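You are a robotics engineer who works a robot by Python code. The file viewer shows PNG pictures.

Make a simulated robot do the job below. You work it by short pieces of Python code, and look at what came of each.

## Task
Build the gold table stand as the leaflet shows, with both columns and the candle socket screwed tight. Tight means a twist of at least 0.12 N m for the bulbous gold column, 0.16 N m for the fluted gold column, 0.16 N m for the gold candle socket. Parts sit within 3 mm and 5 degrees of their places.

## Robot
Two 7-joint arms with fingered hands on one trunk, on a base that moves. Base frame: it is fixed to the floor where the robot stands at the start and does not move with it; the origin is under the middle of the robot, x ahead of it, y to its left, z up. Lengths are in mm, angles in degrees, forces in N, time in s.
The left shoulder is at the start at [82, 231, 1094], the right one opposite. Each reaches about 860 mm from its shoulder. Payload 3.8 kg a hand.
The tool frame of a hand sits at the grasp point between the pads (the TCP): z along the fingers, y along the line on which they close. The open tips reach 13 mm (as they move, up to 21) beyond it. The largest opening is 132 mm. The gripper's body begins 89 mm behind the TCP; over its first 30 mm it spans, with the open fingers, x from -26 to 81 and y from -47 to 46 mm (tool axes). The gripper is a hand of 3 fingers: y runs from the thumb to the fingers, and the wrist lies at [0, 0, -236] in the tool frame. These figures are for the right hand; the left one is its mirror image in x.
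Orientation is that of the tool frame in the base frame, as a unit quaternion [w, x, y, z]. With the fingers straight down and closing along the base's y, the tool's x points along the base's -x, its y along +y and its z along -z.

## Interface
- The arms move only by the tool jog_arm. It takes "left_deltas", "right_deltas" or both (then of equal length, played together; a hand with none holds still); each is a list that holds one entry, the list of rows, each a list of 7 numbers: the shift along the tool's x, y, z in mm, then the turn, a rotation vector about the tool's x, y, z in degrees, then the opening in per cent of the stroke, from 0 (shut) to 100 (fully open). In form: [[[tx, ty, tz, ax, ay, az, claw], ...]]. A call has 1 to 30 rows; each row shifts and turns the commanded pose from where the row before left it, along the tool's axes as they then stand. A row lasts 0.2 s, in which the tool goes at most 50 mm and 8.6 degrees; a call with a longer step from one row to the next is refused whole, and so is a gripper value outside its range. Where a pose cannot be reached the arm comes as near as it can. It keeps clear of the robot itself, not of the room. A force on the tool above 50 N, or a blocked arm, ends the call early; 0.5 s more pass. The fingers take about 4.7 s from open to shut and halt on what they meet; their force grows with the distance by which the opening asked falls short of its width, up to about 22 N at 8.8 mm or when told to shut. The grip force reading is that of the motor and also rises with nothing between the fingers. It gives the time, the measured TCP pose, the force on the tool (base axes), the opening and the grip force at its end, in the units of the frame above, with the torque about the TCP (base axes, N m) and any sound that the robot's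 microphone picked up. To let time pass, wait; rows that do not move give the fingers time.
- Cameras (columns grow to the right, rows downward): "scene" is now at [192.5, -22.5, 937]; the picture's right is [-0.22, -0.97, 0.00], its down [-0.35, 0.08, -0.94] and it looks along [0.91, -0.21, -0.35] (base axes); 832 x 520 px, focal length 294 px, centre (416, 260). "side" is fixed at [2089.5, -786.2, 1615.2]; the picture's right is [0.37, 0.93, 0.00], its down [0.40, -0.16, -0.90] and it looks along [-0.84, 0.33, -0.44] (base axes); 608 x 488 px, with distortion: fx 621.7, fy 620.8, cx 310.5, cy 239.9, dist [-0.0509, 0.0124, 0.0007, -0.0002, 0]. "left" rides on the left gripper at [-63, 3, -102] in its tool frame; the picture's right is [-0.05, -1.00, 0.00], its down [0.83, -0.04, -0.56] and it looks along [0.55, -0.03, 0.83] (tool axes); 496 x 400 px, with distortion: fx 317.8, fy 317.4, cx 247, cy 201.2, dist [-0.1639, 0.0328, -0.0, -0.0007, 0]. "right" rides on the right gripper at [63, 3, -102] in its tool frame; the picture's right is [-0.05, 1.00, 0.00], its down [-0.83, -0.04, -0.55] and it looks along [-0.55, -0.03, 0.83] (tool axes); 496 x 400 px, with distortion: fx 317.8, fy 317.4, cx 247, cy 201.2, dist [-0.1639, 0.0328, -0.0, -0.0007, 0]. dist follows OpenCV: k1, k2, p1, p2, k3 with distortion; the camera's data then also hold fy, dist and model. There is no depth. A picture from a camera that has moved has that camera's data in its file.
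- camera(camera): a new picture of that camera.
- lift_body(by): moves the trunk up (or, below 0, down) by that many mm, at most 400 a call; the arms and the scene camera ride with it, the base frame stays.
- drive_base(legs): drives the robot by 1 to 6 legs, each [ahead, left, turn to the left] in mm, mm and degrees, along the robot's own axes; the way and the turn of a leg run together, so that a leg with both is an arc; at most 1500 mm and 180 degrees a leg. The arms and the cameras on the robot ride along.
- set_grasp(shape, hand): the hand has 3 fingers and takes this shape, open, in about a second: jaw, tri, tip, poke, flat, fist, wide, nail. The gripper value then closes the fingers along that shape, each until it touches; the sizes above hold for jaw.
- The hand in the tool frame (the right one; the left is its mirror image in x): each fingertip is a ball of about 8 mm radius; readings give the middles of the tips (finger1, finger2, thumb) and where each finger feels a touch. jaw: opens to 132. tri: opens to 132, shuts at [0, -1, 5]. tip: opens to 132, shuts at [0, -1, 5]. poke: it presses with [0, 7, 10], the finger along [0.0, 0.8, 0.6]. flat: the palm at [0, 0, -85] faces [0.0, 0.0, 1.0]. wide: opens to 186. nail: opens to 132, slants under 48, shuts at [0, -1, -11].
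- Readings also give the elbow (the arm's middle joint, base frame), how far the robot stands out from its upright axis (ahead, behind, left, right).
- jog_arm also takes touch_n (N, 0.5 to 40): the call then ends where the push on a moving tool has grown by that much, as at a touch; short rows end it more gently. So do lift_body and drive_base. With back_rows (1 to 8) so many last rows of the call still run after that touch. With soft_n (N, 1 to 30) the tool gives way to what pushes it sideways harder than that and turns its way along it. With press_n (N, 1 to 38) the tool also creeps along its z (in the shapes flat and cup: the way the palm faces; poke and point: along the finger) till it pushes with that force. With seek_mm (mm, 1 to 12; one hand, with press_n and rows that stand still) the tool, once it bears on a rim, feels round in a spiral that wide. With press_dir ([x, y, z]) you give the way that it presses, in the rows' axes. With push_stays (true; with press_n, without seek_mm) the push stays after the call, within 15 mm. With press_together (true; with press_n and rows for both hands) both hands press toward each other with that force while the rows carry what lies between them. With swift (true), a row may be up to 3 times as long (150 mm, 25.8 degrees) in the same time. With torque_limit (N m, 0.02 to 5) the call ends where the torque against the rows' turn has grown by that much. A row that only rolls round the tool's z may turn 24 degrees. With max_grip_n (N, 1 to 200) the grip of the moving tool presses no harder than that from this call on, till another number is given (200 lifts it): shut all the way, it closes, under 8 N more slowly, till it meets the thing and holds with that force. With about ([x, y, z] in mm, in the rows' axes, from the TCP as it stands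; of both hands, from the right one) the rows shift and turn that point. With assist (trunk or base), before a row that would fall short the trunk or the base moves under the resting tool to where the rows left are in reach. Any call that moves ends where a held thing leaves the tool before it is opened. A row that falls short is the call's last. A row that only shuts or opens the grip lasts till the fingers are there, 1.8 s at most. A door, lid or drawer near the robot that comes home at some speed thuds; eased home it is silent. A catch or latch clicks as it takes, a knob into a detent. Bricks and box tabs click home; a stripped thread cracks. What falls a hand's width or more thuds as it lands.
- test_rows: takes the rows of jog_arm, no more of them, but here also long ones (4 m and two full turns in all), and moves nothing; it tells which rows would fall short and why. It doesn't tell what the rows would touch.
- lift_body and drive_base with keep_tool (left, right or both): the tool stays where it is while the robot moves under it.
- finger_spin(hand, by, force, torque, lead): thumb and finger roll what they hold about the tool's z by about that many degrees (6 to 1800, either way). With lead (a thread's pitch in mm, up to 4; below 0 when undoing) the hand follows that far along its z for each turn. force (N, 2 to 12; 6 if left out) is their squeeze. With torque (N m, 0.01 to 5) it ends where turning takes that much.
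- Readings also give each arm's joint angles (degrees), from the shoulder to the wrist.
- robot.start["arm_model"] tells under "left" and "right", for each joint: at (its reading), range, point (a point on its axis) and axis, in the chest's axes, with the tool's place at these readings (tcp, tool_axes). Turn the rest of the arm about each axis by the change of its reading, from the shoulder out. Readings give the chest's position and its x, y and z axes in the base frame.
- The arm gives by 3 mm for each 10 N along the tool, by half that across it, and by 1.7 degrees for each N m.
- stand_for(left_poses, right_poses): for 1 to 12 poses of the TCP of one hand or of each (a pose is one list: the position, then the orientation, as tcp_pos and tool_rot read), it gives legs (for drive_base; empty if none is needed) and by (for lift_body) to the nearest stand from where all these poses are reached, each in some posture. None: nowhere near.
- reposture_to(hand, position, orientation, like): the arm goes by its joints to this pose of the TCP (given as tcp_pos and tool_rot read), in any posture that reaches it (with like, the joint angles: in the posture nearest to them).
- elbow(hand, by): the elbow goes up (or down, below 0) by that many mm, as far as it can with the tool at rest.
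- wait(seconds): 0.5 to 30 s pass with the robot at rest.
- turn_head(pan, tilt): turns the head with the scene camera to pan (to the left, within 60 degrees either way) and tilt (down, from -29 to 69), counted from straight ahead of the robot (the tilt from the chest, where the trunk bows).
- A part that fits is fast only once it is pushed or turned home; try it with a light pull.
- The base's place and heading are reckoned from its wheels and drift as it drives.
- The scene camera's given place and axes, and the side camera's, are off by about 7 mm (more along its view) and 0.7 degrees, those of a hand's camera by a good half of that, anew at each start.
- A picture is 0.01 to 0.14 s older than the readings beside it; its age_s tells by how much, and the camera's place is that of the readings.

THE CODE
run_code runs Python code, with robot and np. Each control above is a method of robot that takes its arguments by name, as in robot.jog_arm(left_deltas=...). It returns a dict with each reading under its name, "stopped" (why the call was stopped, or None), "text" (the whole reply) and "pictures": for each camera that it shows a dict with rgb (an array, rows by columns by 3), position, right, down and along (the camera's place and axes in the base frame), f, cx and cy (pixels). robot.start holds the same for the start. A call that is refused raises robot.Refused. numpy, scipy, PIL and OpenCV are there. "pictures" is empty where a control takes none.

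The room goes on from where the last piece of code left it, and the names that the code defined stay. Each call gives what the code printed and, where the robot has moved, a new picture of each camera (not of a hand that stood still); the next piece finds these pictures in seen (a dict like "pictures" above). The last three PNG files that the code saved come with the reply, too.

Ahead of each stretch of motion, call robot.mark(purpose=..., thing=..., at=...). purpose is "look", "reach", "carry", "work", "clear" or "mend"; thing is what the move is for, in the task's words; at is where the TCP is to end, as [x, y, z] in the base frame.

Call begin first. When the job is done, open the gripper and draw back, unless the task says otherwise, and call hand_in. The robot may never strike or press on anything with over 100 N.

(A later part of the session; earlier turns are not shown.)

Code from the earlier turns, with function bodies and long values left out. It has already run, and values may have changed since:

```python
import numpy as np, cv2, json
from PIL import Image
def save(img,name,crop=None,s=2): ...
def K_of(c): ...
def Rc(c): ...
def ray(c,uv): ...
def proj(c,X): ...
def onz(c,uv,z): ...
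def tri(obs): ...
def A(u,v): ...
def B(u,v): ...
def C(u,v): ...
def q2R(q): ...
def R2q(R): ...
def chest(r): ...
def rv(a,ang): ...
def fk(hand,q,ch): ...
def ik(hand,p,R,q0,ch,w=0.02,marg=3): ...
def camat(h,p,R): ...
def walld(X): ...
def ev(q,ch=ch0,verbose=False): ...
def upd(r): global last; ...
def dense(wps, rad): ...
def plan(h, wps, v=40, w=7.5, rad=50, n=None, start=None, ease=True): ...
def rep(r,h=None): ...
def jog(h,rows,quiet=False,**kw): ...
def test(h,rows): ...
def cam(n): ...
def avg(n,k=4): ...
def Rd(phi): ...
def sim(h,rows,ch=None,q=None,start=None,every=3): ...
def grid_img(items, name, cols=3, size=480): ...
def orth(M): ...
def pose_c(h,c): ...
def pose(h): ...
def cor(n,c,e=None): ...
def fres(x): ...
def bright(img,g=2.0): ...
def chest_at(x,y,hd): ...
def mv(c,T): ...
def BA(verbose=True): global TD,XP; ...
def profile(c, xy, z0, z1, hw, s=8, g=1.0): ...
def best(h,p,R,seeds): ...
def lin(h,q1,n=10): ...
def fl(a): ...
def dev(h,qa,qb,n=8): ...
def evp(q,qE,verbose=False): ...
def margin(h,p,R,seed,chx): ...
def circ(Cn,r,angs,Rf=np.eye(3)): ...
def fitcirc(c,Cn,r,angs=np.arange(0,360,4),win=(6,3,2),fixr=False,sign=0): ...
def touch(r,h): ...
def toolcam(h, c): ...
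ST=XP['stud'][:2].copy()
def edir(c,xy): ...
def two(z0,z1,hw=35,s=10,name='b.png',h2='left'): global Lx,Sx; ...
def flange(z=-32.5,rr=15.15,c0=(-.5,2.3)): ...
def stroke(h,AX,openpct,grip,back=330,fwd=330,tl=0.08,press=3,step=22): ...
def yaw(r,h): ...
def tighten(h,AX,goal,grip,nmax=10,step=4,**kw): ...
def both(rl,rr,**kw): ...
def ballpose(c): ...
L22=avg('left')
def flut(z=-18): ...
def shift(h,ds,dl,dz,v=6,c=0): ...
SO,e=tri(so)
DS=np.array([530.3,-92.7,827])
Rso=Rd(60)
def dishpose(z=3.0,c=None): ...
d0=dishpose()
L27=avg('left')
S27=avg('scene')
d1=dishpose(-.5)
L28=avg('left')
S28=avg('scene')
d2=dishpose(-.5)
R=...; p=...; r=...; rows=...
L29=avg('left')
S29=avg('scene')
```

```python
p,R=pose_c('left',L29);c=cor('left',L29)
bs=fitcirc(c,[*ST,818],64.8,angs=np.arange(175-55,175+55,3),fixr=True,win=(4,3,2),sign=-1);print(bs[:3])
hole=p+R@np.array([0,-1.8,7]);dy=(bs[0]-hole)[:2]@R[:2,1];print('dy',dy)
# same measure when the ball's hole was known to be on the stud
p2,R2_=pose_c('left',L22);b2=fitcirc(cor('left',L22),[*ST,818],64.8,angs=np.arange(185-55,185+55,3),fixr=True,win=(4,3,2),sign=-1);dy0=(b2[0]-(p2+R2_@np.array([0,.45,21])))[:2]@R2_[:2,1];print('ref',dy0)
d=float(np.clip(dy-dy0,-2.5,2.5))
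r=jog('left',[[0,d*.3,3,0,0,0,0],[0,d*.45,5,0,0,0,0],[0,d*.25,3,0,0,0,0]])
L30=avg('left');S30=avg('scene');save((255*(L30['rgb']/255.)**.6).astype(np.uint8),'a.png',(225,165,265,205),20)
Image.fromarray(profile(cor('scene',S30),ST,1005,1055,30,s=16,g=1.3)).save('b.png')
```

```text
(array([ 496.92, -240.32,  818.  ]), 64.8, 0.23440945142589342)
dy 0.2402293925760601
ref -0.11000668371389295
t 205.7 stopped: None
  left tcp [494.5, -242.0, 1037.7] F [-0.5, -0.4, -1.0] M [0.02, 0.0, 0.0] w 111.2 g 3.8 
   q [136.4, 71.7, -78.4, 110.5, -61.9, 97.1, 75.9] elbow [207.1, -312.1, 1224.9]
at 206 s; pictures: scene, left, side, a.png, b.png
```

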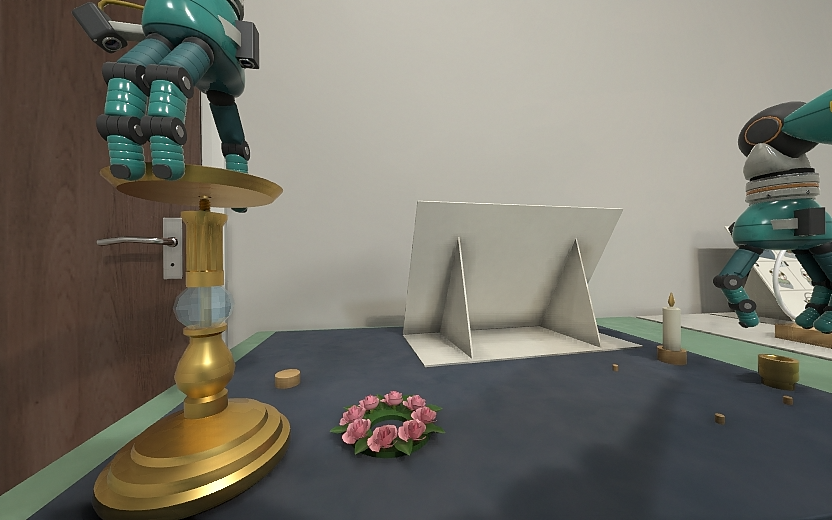

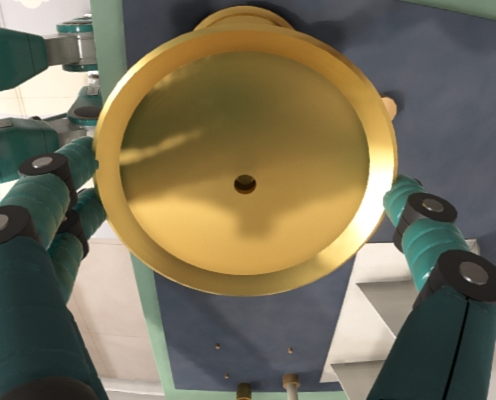

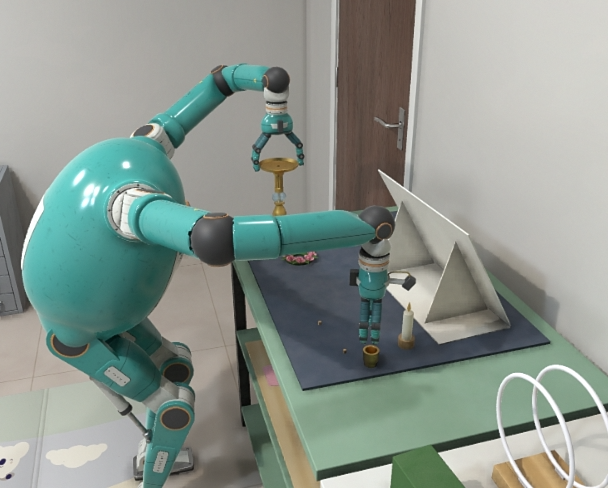

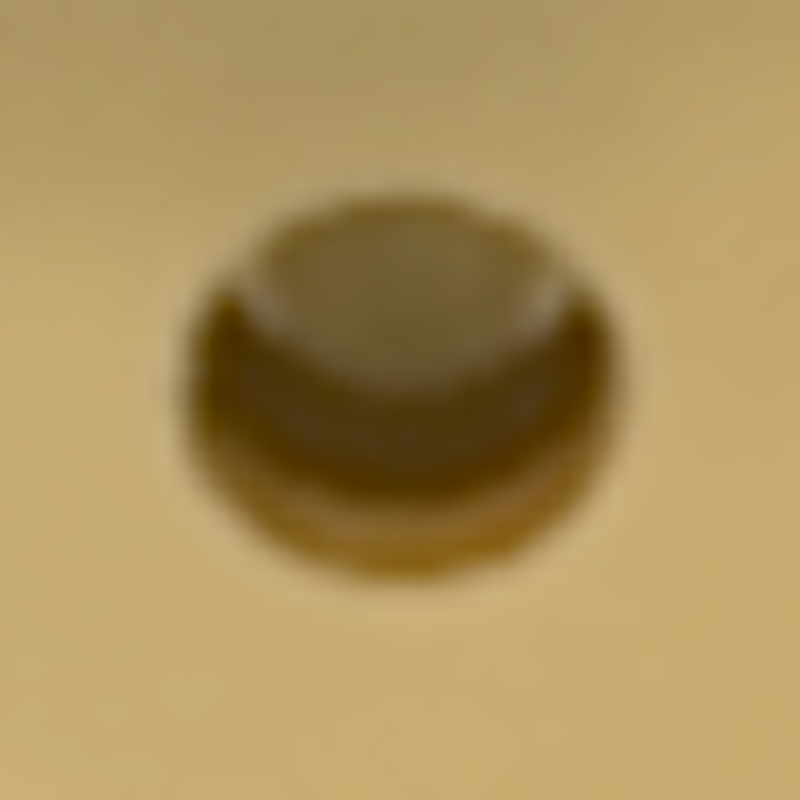

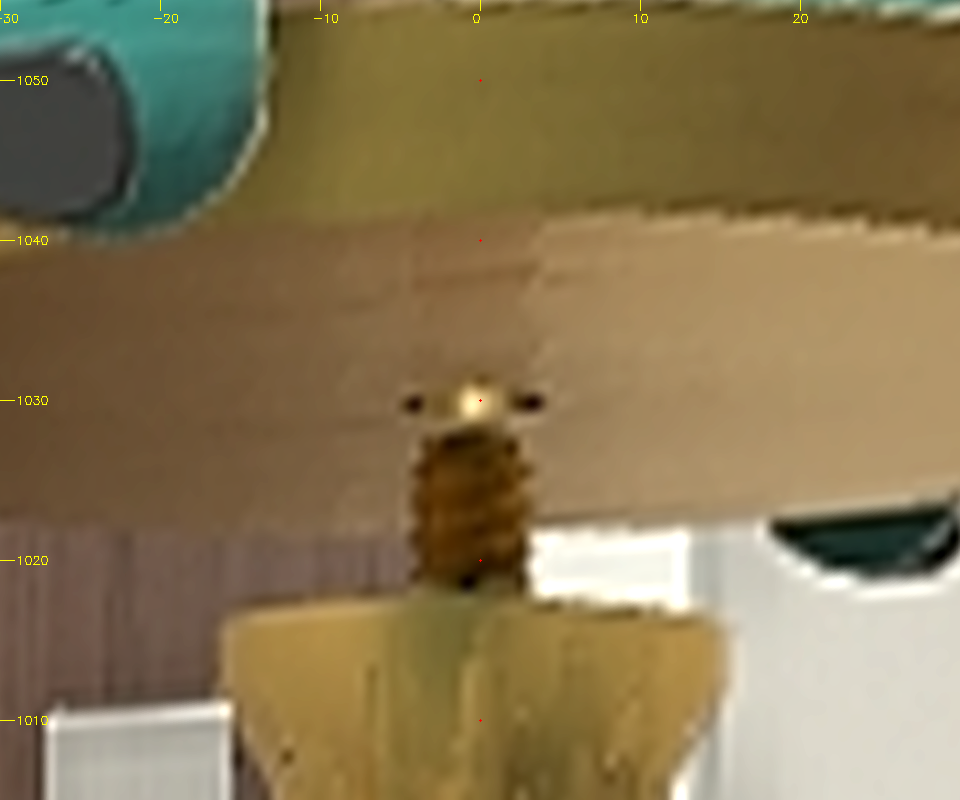

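```python
r=jog('left',[[0,0,2,0,0,0,0]]*6+[[0,0,1.4,0,0,0,0]]*2,touch_n=2.2);touch(r,'left')
L31=avg('left');S31=avg('scene');print(dishpose(-.5,L31));save(L31['rgb'],'a.png',(205,145,285,225),8)
Image.fromarray(profile(cor('scene',S31),ST,985,1060,72,s=10,g=1.3)).save('b.png')
```

```text
t 207.6 stopped: None
  left tcp [495.6, -242.0, 1025.6] F [0.1, 0.9, -0.1] M [0.06, 0.0, 0.0] w 111.3 g 3.2 
   q [134.9, 72.0, -78.7, 112.1, -63.2, 95.5, 76.4] elbow [204.2, -310.6, 1217.2]
{'left_gripper_width': 111.3, 'left_grip_force': 3.2, 'left_shape': 'jaw', 'left_fingertips': [[-12.5, 61.6, 5.4], [12.2, 62.4, 4.9], [0.2, -67.3, 4.4]], 'left_touch': [[-10.7, 55.5, 1.0], [9.3, 57.4, 1.6], [-0.5, -59.0, 1.8]], "left joints allow a turn about the tool's z of": [250.0, -100.0]} {}
(array([-0.19, -1.53, -0.5 ]), np.float64(59.56), 0.35, array([ 0.48, -2.18,  5.5 ]), np.float64(4.09))
at 208 s; pictures: scene, left, side, a.png, b.png
```

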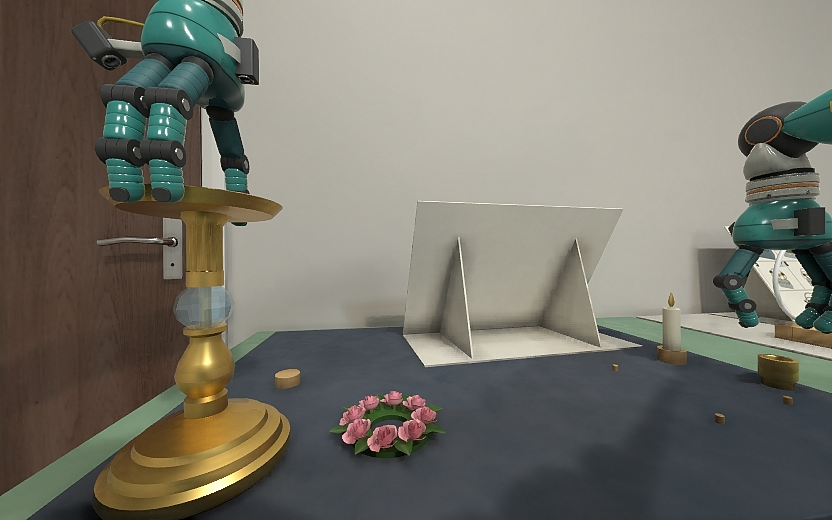

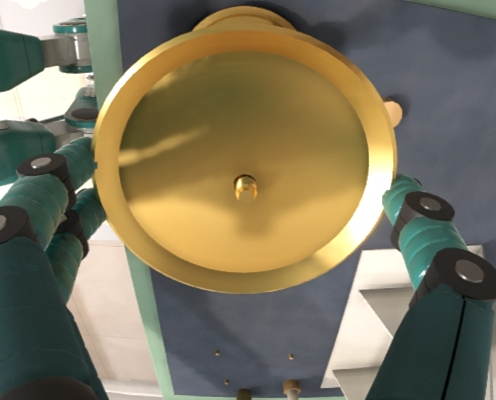

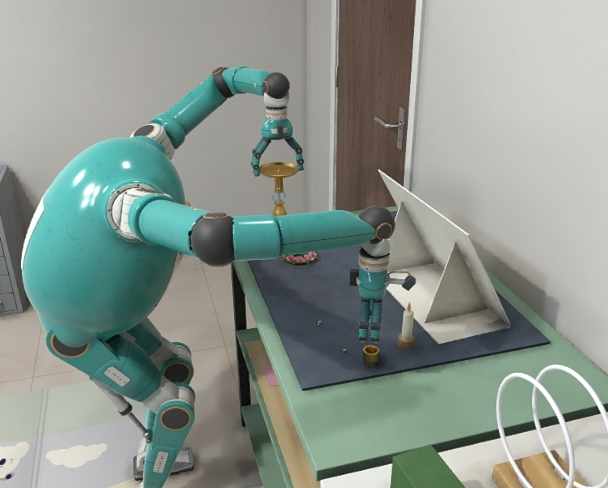

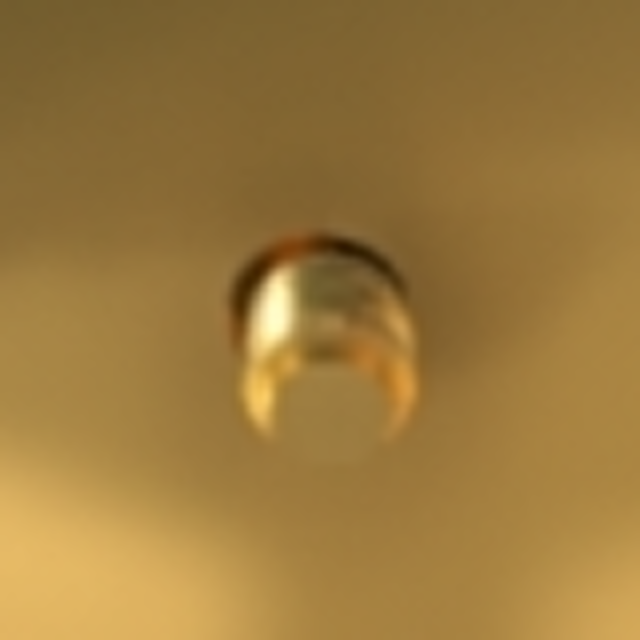

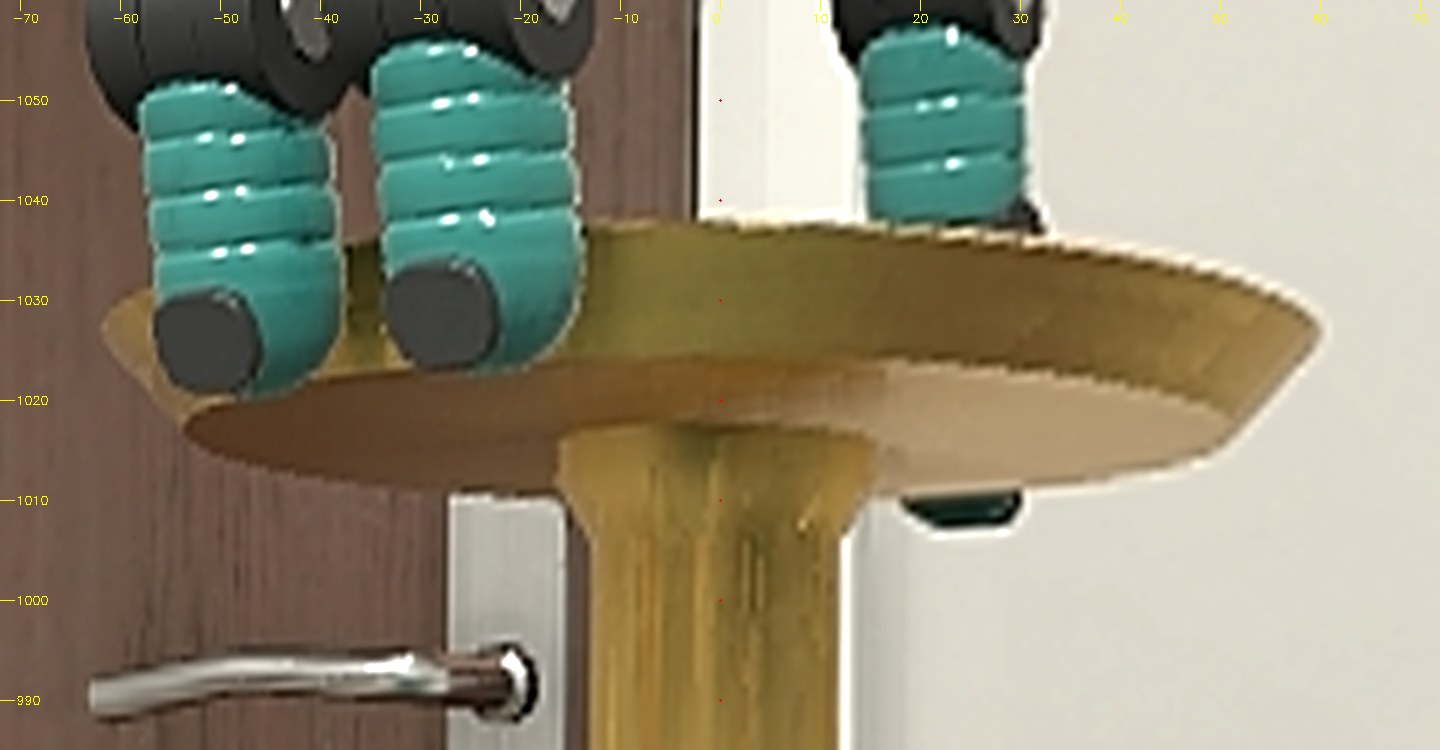

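```python
robot.mark(purpose="clear",thing="gold dish",at=[290,-250,1100])
r=jog('left',[[0,0,0,0,0,0,100]],quiet=True);print(r['left_gripper_width'],r.get('left_touch'))
p,R=pose('left')
R32=avg('right');pr,Rr=pose_c('right',R32)
ff=fitcirc(cor('right',R32),[*SO[:2],845.4],17.1,win=(9,4,2),sign=-1,fixr=True);print(ff[:3],Rr.T@(ff[0]-pr),Rr[:,2].tolist(),pr)
pg=np.r_[ff[0][:2],842]-Rso@np.array([0,2.3,0])
rl=plan('left',[((p[0],p[1],1095),R,100),((290,-250,1100),Rd(3),100)],v=30,rad=35,n=13)
rr=plan('right',[(pg,Rso,35)],n=7)+[[0,0,0,0,0,0,35]]*6
t=robot.test_rows(left_deltas=[rl],right_deltas=[rr])['text'];print(t)
if t.startswith('every row') and not r.get('left_touch') and ff[2]<.4:
    robot.mark(purpose="reach",thing="gold candle socket",at=fl(pg))
    r=both(rl,rr)
    R33=avg('right');S33=avg('scene');pr,Rr=pose_c('right',R33)
    def sockp(z=-3.4,c=None):
        f=fitcirc(toolcam('right',c or avg('right',2)),[0,2.3,z],17.1,win=(7,4,2));return f[0].round(2),round(f[1],2),round(f[2],2)
    print(sockp(),pr)
    Image.fromarray(np.vstack([profile(cor('scene',S33),SO,800,870,72,s=8,g=1.4),profile(cor('scene',S33),ST,990,1050,72,s=8,g=1.2)])).save('b.png')
```

```text
131.5 None
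(array([1151.36, -275.88,  845.4 ]), 17.1, 0.25238633145582157) [ 3.47 -1.41 51.18] [0.0040970146654303735, -0.004380658664731259, -0.9999820119884628] [1150.61 -279.36  896.59]
every row is in reach
left fingertips at the last pose, as now bent (base frame): [[281.0, -324.0, 1095.0], [305.0, -323.0, 1095.0], [285.0, -174.0, 1096.0]]
right fingertips at the last pose, as now bent (base frame): [[1182.0, -277.0, 837.0], [1170.0, -298.0, 837.0], [1121.0, -256.0, 838.0]]
t 211.9 stopped: None
  left tcp [289.8, -250.2, 1098.2] F [-0.3, 0.0, 0.0] M [-0.01, -0.01, -0.02] w 131.6 g 0.0 
   q [136.9, 101.3, -73.3, 109.3, -60.3, 114.3, 58.5] elbow [85.3, -421.1, 1199.4]
  right tcp [1149.2, -271.5, 843.0] F [-0.2, -0.2, 0.4] M [0.01, 0.02, 0.0] w 47.7 g 0.0 
   q [97.9, 92.4, -79.2, 80.8, -78.3, 79.9, -60.1] elbow [1116.9, -564.7, 1125.2]
(array([-0.74,  2.89, -3.4 ]), np.float64(17.2), 0.14) [1149.14 -272.4   841.86]
at 212 s; pictures: scene, right, left, side, b.png
```

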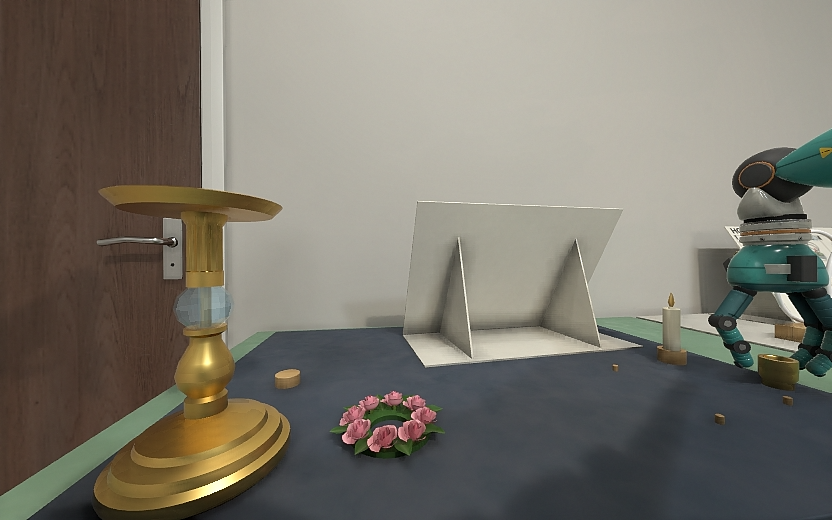

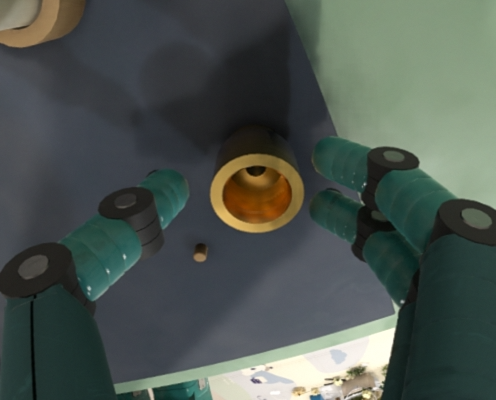

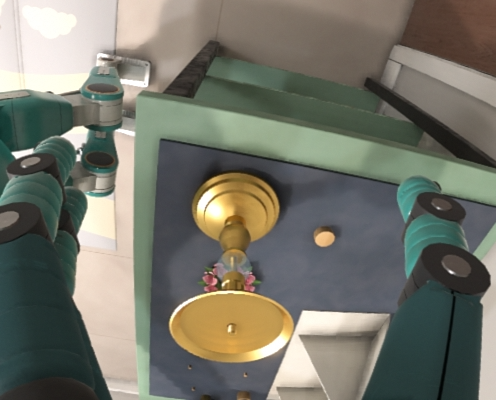

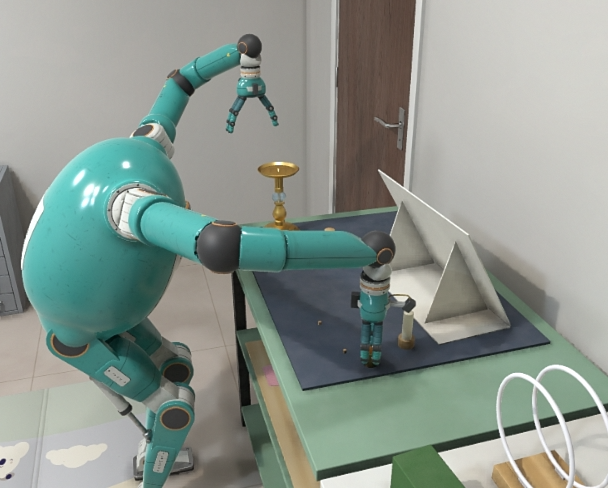

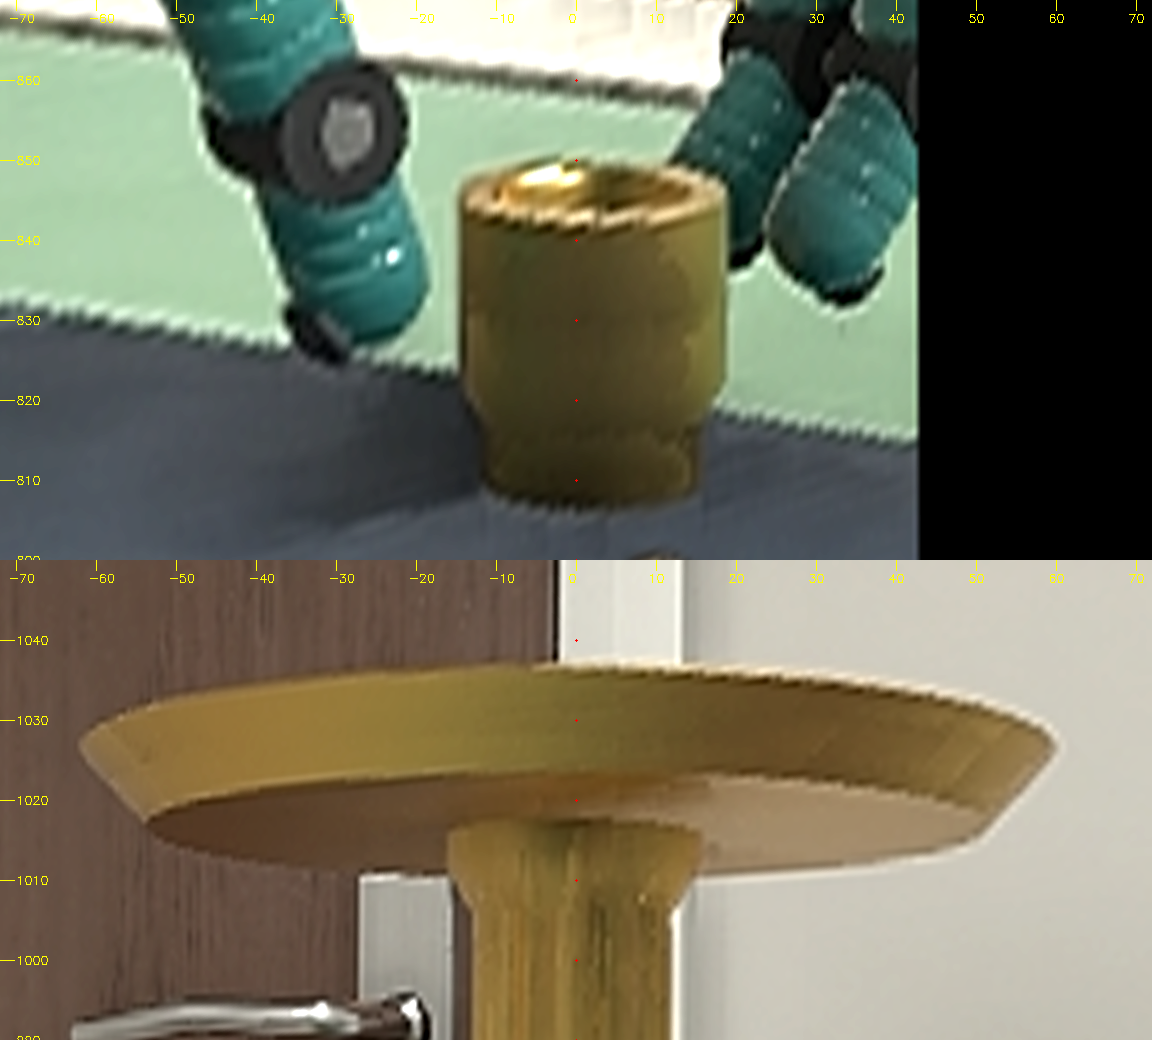

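```python
r=jog('right',[[-.4,.7,0,0,0,0,31],[0,0,0,0,0,0,0]],max_grip_n=4);touch(r,'right')
f0=sockp();print(f0)
ok=len(r.get('right_touch',[]))>=3 and r['right_gripper_width']>24 and np.linalg.norm(f0[0][:2]-[-.3,2.2])<1.5
if ok:
    robot.mark(purpose="carry",thing="gold candle socket",at=fl([*ST,1056]))
    r=jog('right',[[0,0,-d,0,0,0,0] for d in (3,6,10,14)]);touch(r,'right');f1=sockp();print(f1)
    ok=r['right_gripper_width']>24 and np.linalg.norm(f1[0]-f0[0])<1.2 and not r['stopped']
if ok:
    off=np.array([-.3,2.2,0]);Rt=Rd(228);pt=np.r_[ST+[-1,3],1082]-Rt@off
    rows=plan('right',[((1110,-300,960),Rd(72),0),((860,-290,1040),Rd(140),0),((620,-255,1100),Rd(205),0),(pt,Rt,0)],v=38,w=8.2,rad=70)
    t=robot.test_rows(right_deltas=[rows])['text'];print(len(rows),t)
    if t.startswith('every row'):
        r=jog('right',rows);touch(r,'right');print(sockp(),pose('right'))
        two(990,1100,hw=35,s=9)
```

```text
t 213.9 stopped: None
  right tcp [1150.1, -272.8, 841.8] F [1.0, 1.0, -0.5] M [-0.01, -0.01, 0.01] w 25.4 g 3.4 
   q [97.9, 92.5, -79.2, 80.6, -78.3, 79.9, -60.3] elbow [1116.9, -564.7, 1125.2]
{'right_gripper_width': 25.4, 'right_grip_force': 3.4, 'right_shape': 'jaw', 'right_fingertips': [[12.7, 23.0, 4.3], [-12.7, 22.3, 6.3], [-0.6, -20.8, 5.2]], 'right_touch': [[6.9, 17.1, 4.8], [-9.5, 17.2, 5.0], [1.2, -14.0, 4.6]], "right joints allow a turn about the tool's z of": [230.0, -110.0]} {}
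(array([-0.83,  2.5 , -3.4 ]), np.float64(17.19), 0.13)
t 215.2 stopped: None
  right tcp [1149.8, -272.7, 876.6] F [0.5, -0.4, -1.6] M [0.02, 0.01, 0.0] w 26.5 g 4.1 
   q [100.6, 93.6, -77.3, 80.7, -78.2, 84.7, -60.2] elbow [1120.9, -569.8, 1135.0]
{'right_gripper_width': 26.5, 'right_grip_force': 4.1, 'right_shape': 'jaw', 'right_fingertips': [[12.7, 23.0, 4.3], [-12.7, 22.3, 6.3], [-0.1, -21.8, 4.4]], 'right_touch': [[8.5, 17.0, 4.9], [-8.1, 17.1, 4.9], [0.7, -13.8, 4.1]], "right joints allow a turn about the tool's z of": [230.0, -110.0]} {}
(array([-1.06,  2.64, -3.4 ]), np.float64(17.13), 0.24)
24 every row is in reach
right fingertips at the last pose, as now bent (base frame): [[474.0, -232.0, 1077.0], [491.0, -215.0, 1076.0], [515.0, -253.0, 1078.0]]
t 220.5 stopped: None
  right tcp [498.5, -237.2, 1081.6] F [-0.2, 0.0, -0.8] M [0.01, 0.02, -0.01] w 26.5 g 3.5 
   q [145.4, 17.4, -71.8, 60.0, -67.3, 103.6, -160.3] elbow [752.6, -372.2, 1234.6]
{'right_gripper_width': 26.5, 'right_grip_force': 3.5, 'right_shape': 'jaw', 'right_fingertips': [[12.7, 23.0, 4.3], [-12.7, 22.3, 6.3], [-0.1, -21.8, 4.4]], 'right_touch': [[7.7, 16.3, 5.1], [-9.0, 16.4, 4.9], [1.3, -14.2, 3.7]], "right joints allow a turn about the tool's z of": [350.0, -10.0]} {}
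(array([-1.04,  2.67, -3.4 ]), np.float64(17.11), 0.26) (array([ 499.38, -236.31, 1082.61]), array([[-0.67, -0.74, -0.  ],
       [-0.74,  0.67,  0.01],
       [-0.  ,  0.  , -1.  ]]))
at 220 s; pictures: scene, right, side, b.png
```

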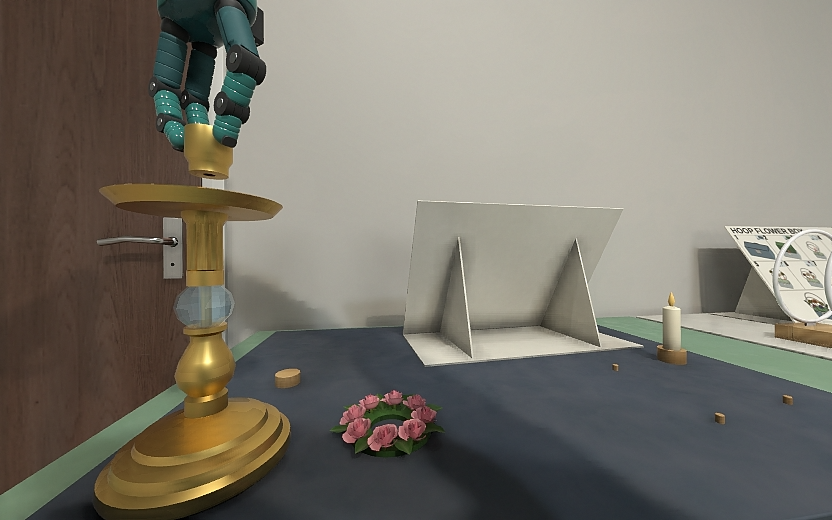

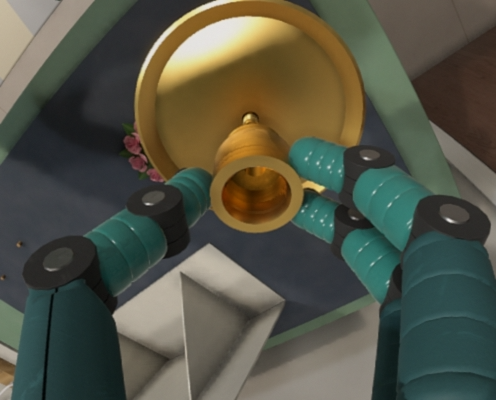

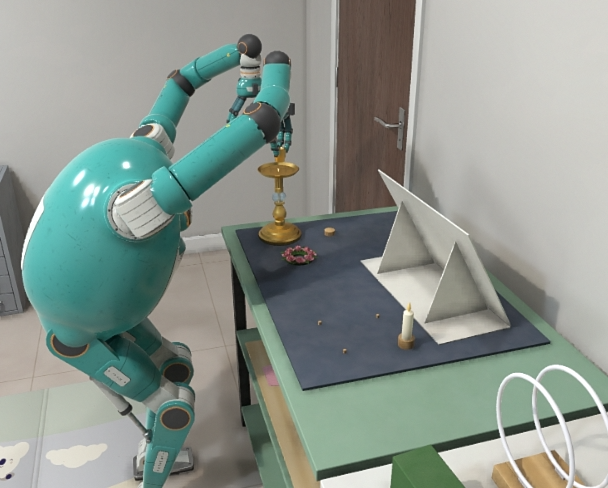

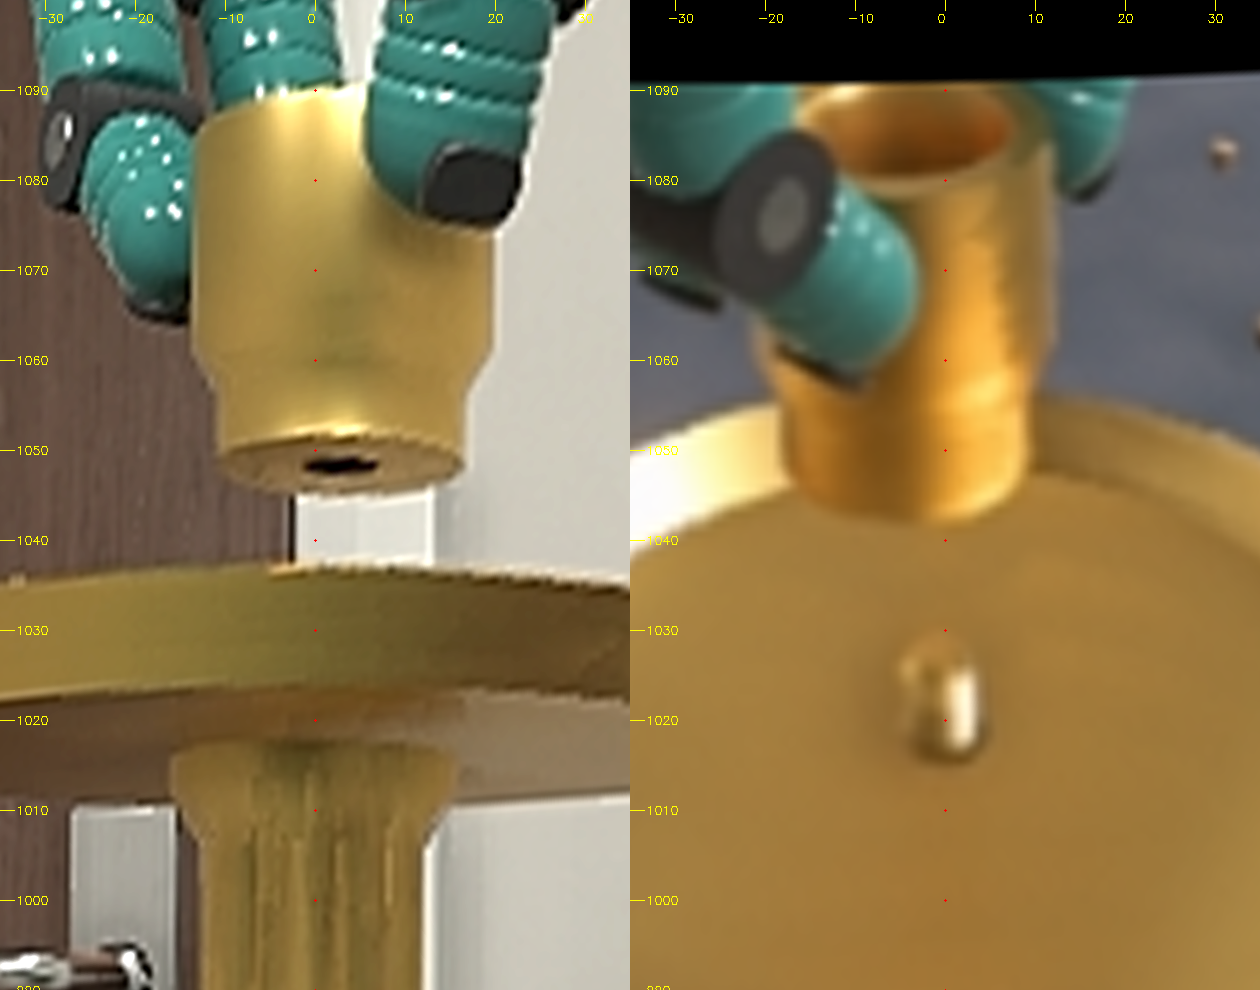

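```python
Lstud=Lx;Rstud=avg('right')
r=shift('right',3.1,-3.7,18.5);two(995,1075)
grid_img([(Rstud['rgb'],(252,130),30,'',[])],'a.png',1,600)
```

```text
offset [1.87 3.81]
t 221.8 stopped: None
  right tcp [497.3, -243.3, 1064.0] F [0.0, -0.4, -0.7] M [-0.02, 0.01, -0.01] w 26.5 g 3.5 
   q [143.6, 18.1, -72.2, 64.2, -68.0, 101.5, -157.8] elbow [759.3, -369.1, 1228.7]
at 222 s; pictures: scene, right, side, b.png, a.png
```

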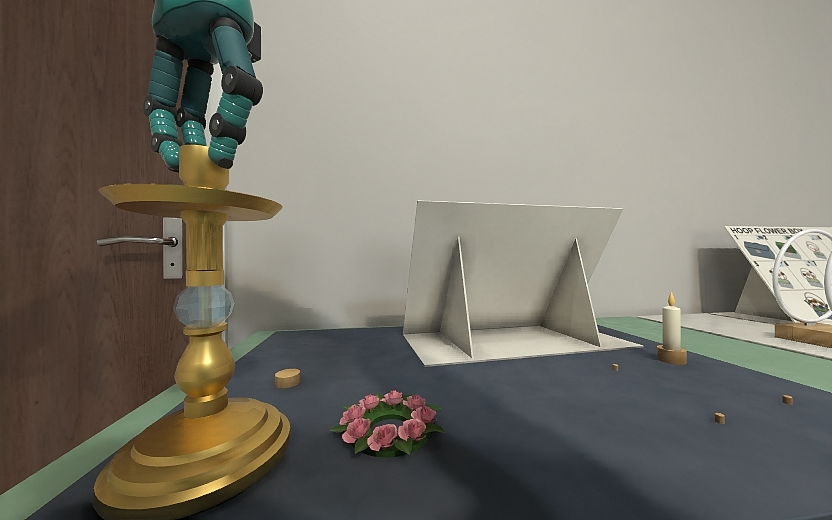

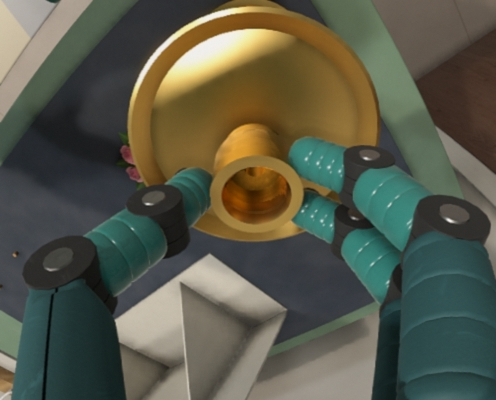

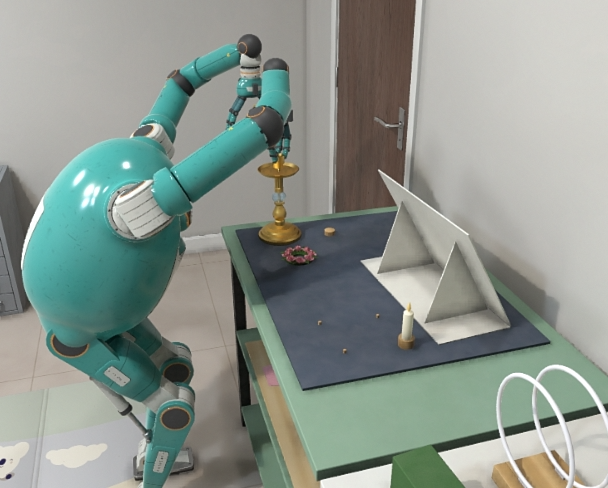

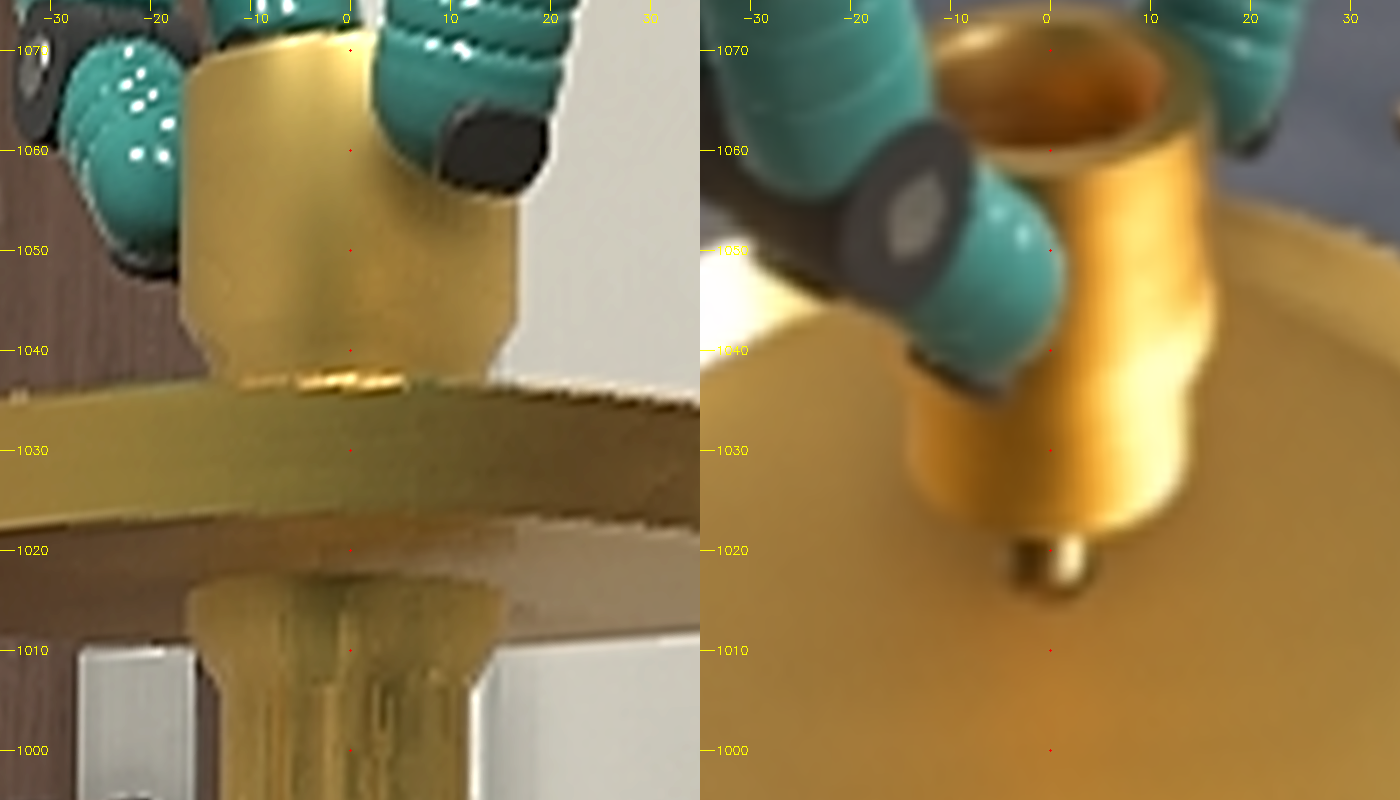

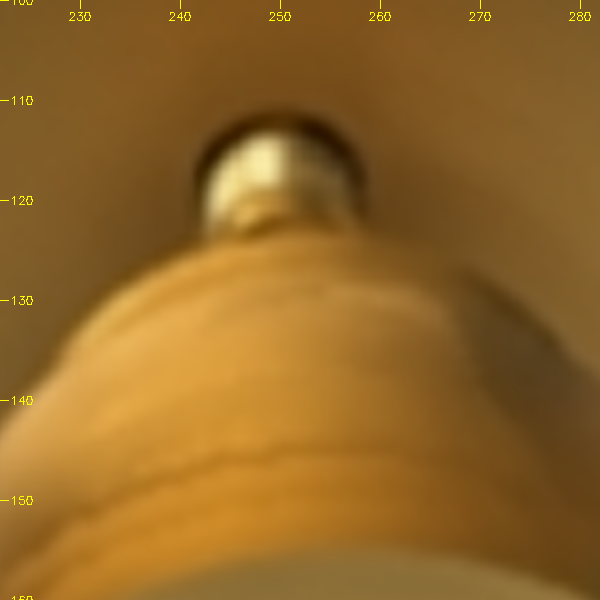

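```python
p,R=pose('right');Aa=np.array([edir(cor('scene',Sx),ST),edir(cor('left',Lx),ST)]);e=np.linalg.solve(Aa,[.3,.15]);d=R.T@np.array([-e[0],-e[1],-1.1])
r=jog('right',[[*fl(d),0,0,0,0]]+[[0,0,1.1,0,0,0,0]]*8,touch_n=2.0);touch(r,'right');print(sockp())
two(995,1075);SS=[Sx]
```

```text
t 224.2 stopped: stopped in row 9 (right hand): the force on the tool changed by as much as was asked; the commanded pose now lies on the row's line, as far along as the tool got
  right tcp [497.9, -242.0, 1055.3] F [0.3, -0.3, 0.2] M [0.01, -0.01, 0.05] w 26.7 g 4.4 
   q [143.4, 18.4, -73.6, 65.3, -67.4, 100.0, -157.6] elbow [765.5, -366.1, 1227.0]
{'right_gripper_width': 26.7, 'right_grip_force': 4.4, 'right_shape': 'jaw', 'right_fingertips': [[12.8, 22.5, 5.4], [-12.7, 22.3, 6.3], [-0.1, -21.8, 4.4]], 'right_touch': [[8.0, 17.3, 5.5], [-10.0, 17.0, 5.2], [0.9, -13.9, 4.1]], "right joints allow a turn about the tool's z of": [350.0, -10.0]} {'stopped in row 9 (right hand)': "the force on the tool changed by as much as was asked; the commanded pose now lies on the row's line, as far along as the tool got"}
(array([-1.1 ,  2.68, -3.4 ]), np.float64(17.21), 0.22)
at 224 s; pictures: scene, right, side, b.png
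```

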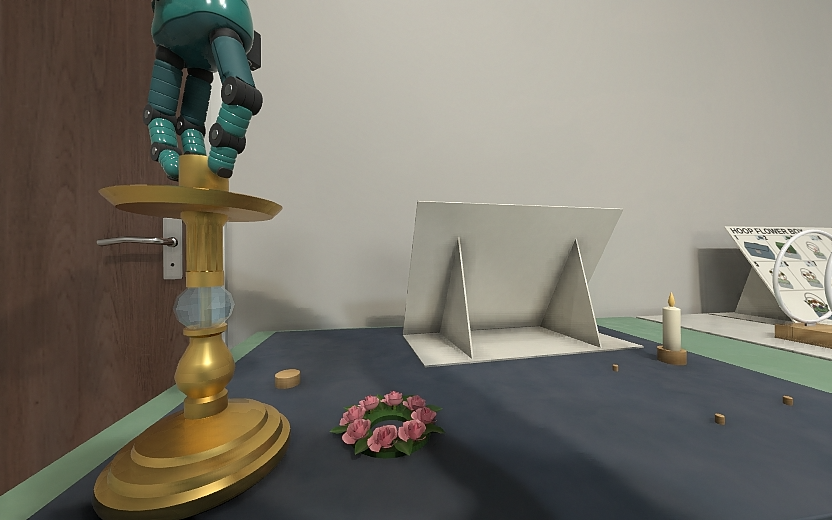

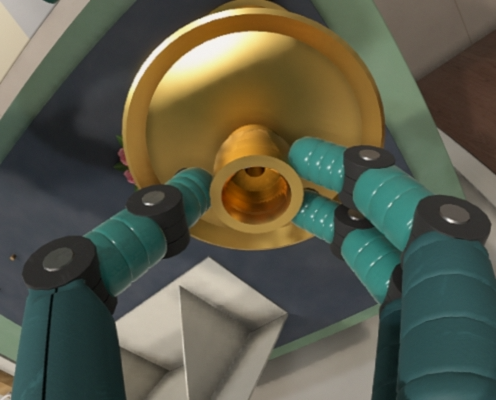

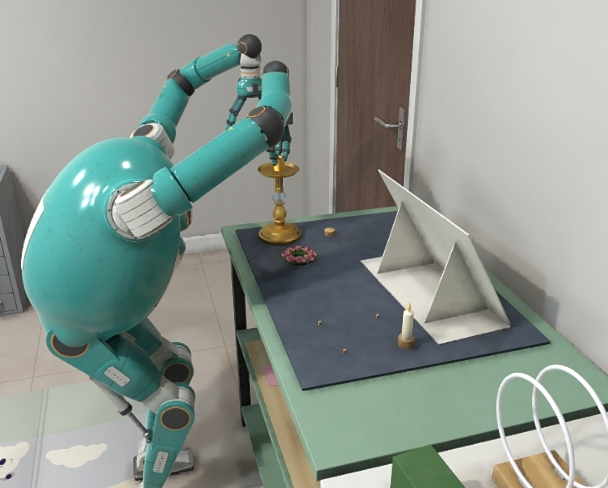

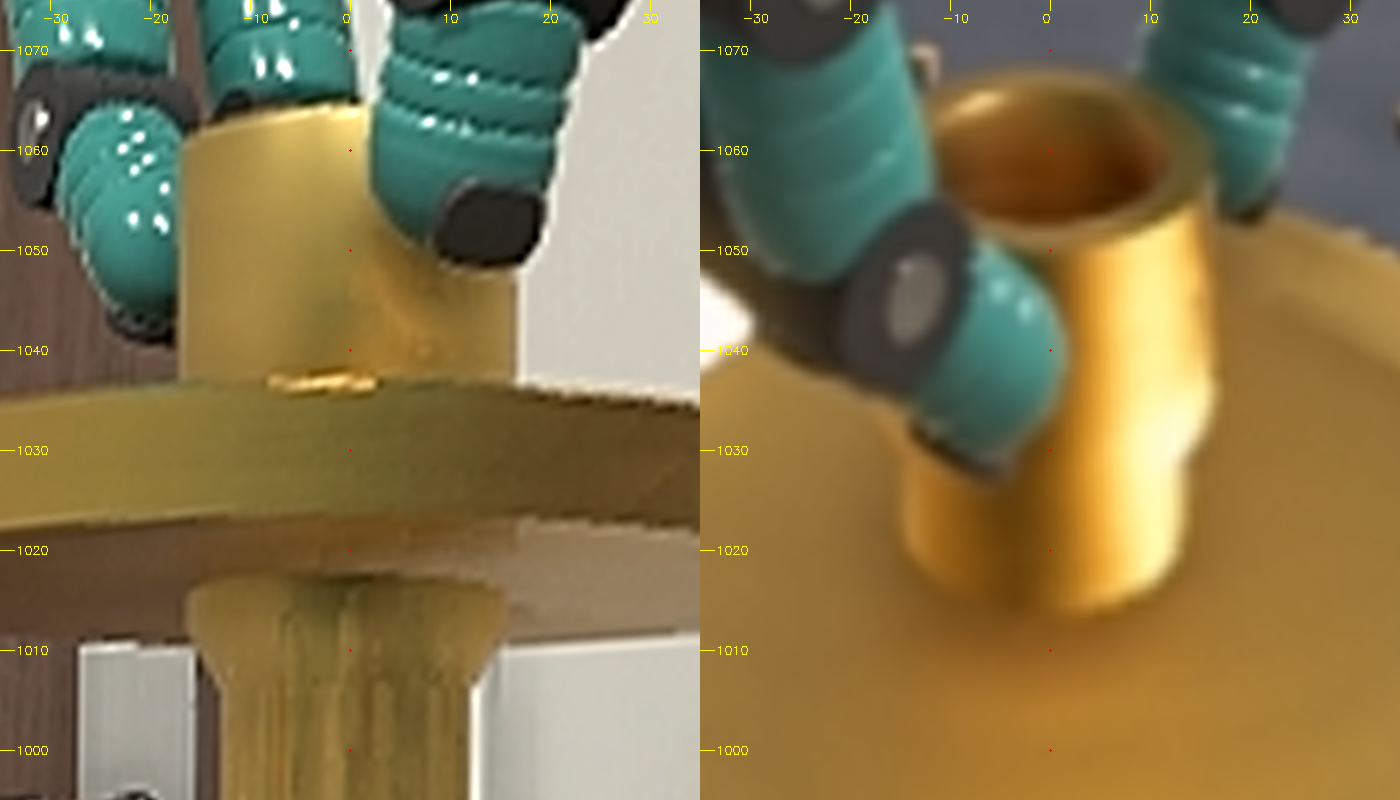

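```python
robot.mark(purpose="work",thing="gold candle socket",at=fl([*ST,1050]))
AX=[-.5,2.4,0]
r=jog('right',[[0,0,0,0,0,a,0] for a in [11]+[22.3]*14+[11]],about=AX,press_n=2.0,torque_limit=0.12,max_grip_n=6);touch(r,'right');print(sockp())
SS.append(avg('scene'))
Image.fromarray(np.hstack([profile(cor('scene',x),ST,1000,1075,22,s=10,g=1.2) for x in SS])).save('b.png')
```

```text
t 228.3 stopped: None
  right tcp [498.4, -241.2, 1055.2] F [0.2, 0.1, 0.7] M [-0.01, 0.0, 0.02] w 26.3 g 6.2 
   q [167.3, 15.8, -117.0, 64.8, -26.0, 79.8, 157.6] elbow [720.1, -440.5, 1317.3]
{'right_gripper_width': 26.3, 'right_grip_force': 6.2, 'right_shape': 'jaw', 'right_fingertips': [[12.8, 22.5, 5.4], [-12.9, 22.0, 5.0], [-0.1, -21.8, 4.4]], 'right_touch': [[7.7, 16.8, 4.9], [-8.5, 17.0, 5.5], [0.8, -13.5, 3.7]], "right joints allow a turn about the tool's z of": [10.0, -350.0]} {}
(array([-1.24,  2.67, -3.4 ]), np.float64(17.25), 0.24)
at 228 s; pictures: scene, right, side, b.png
```

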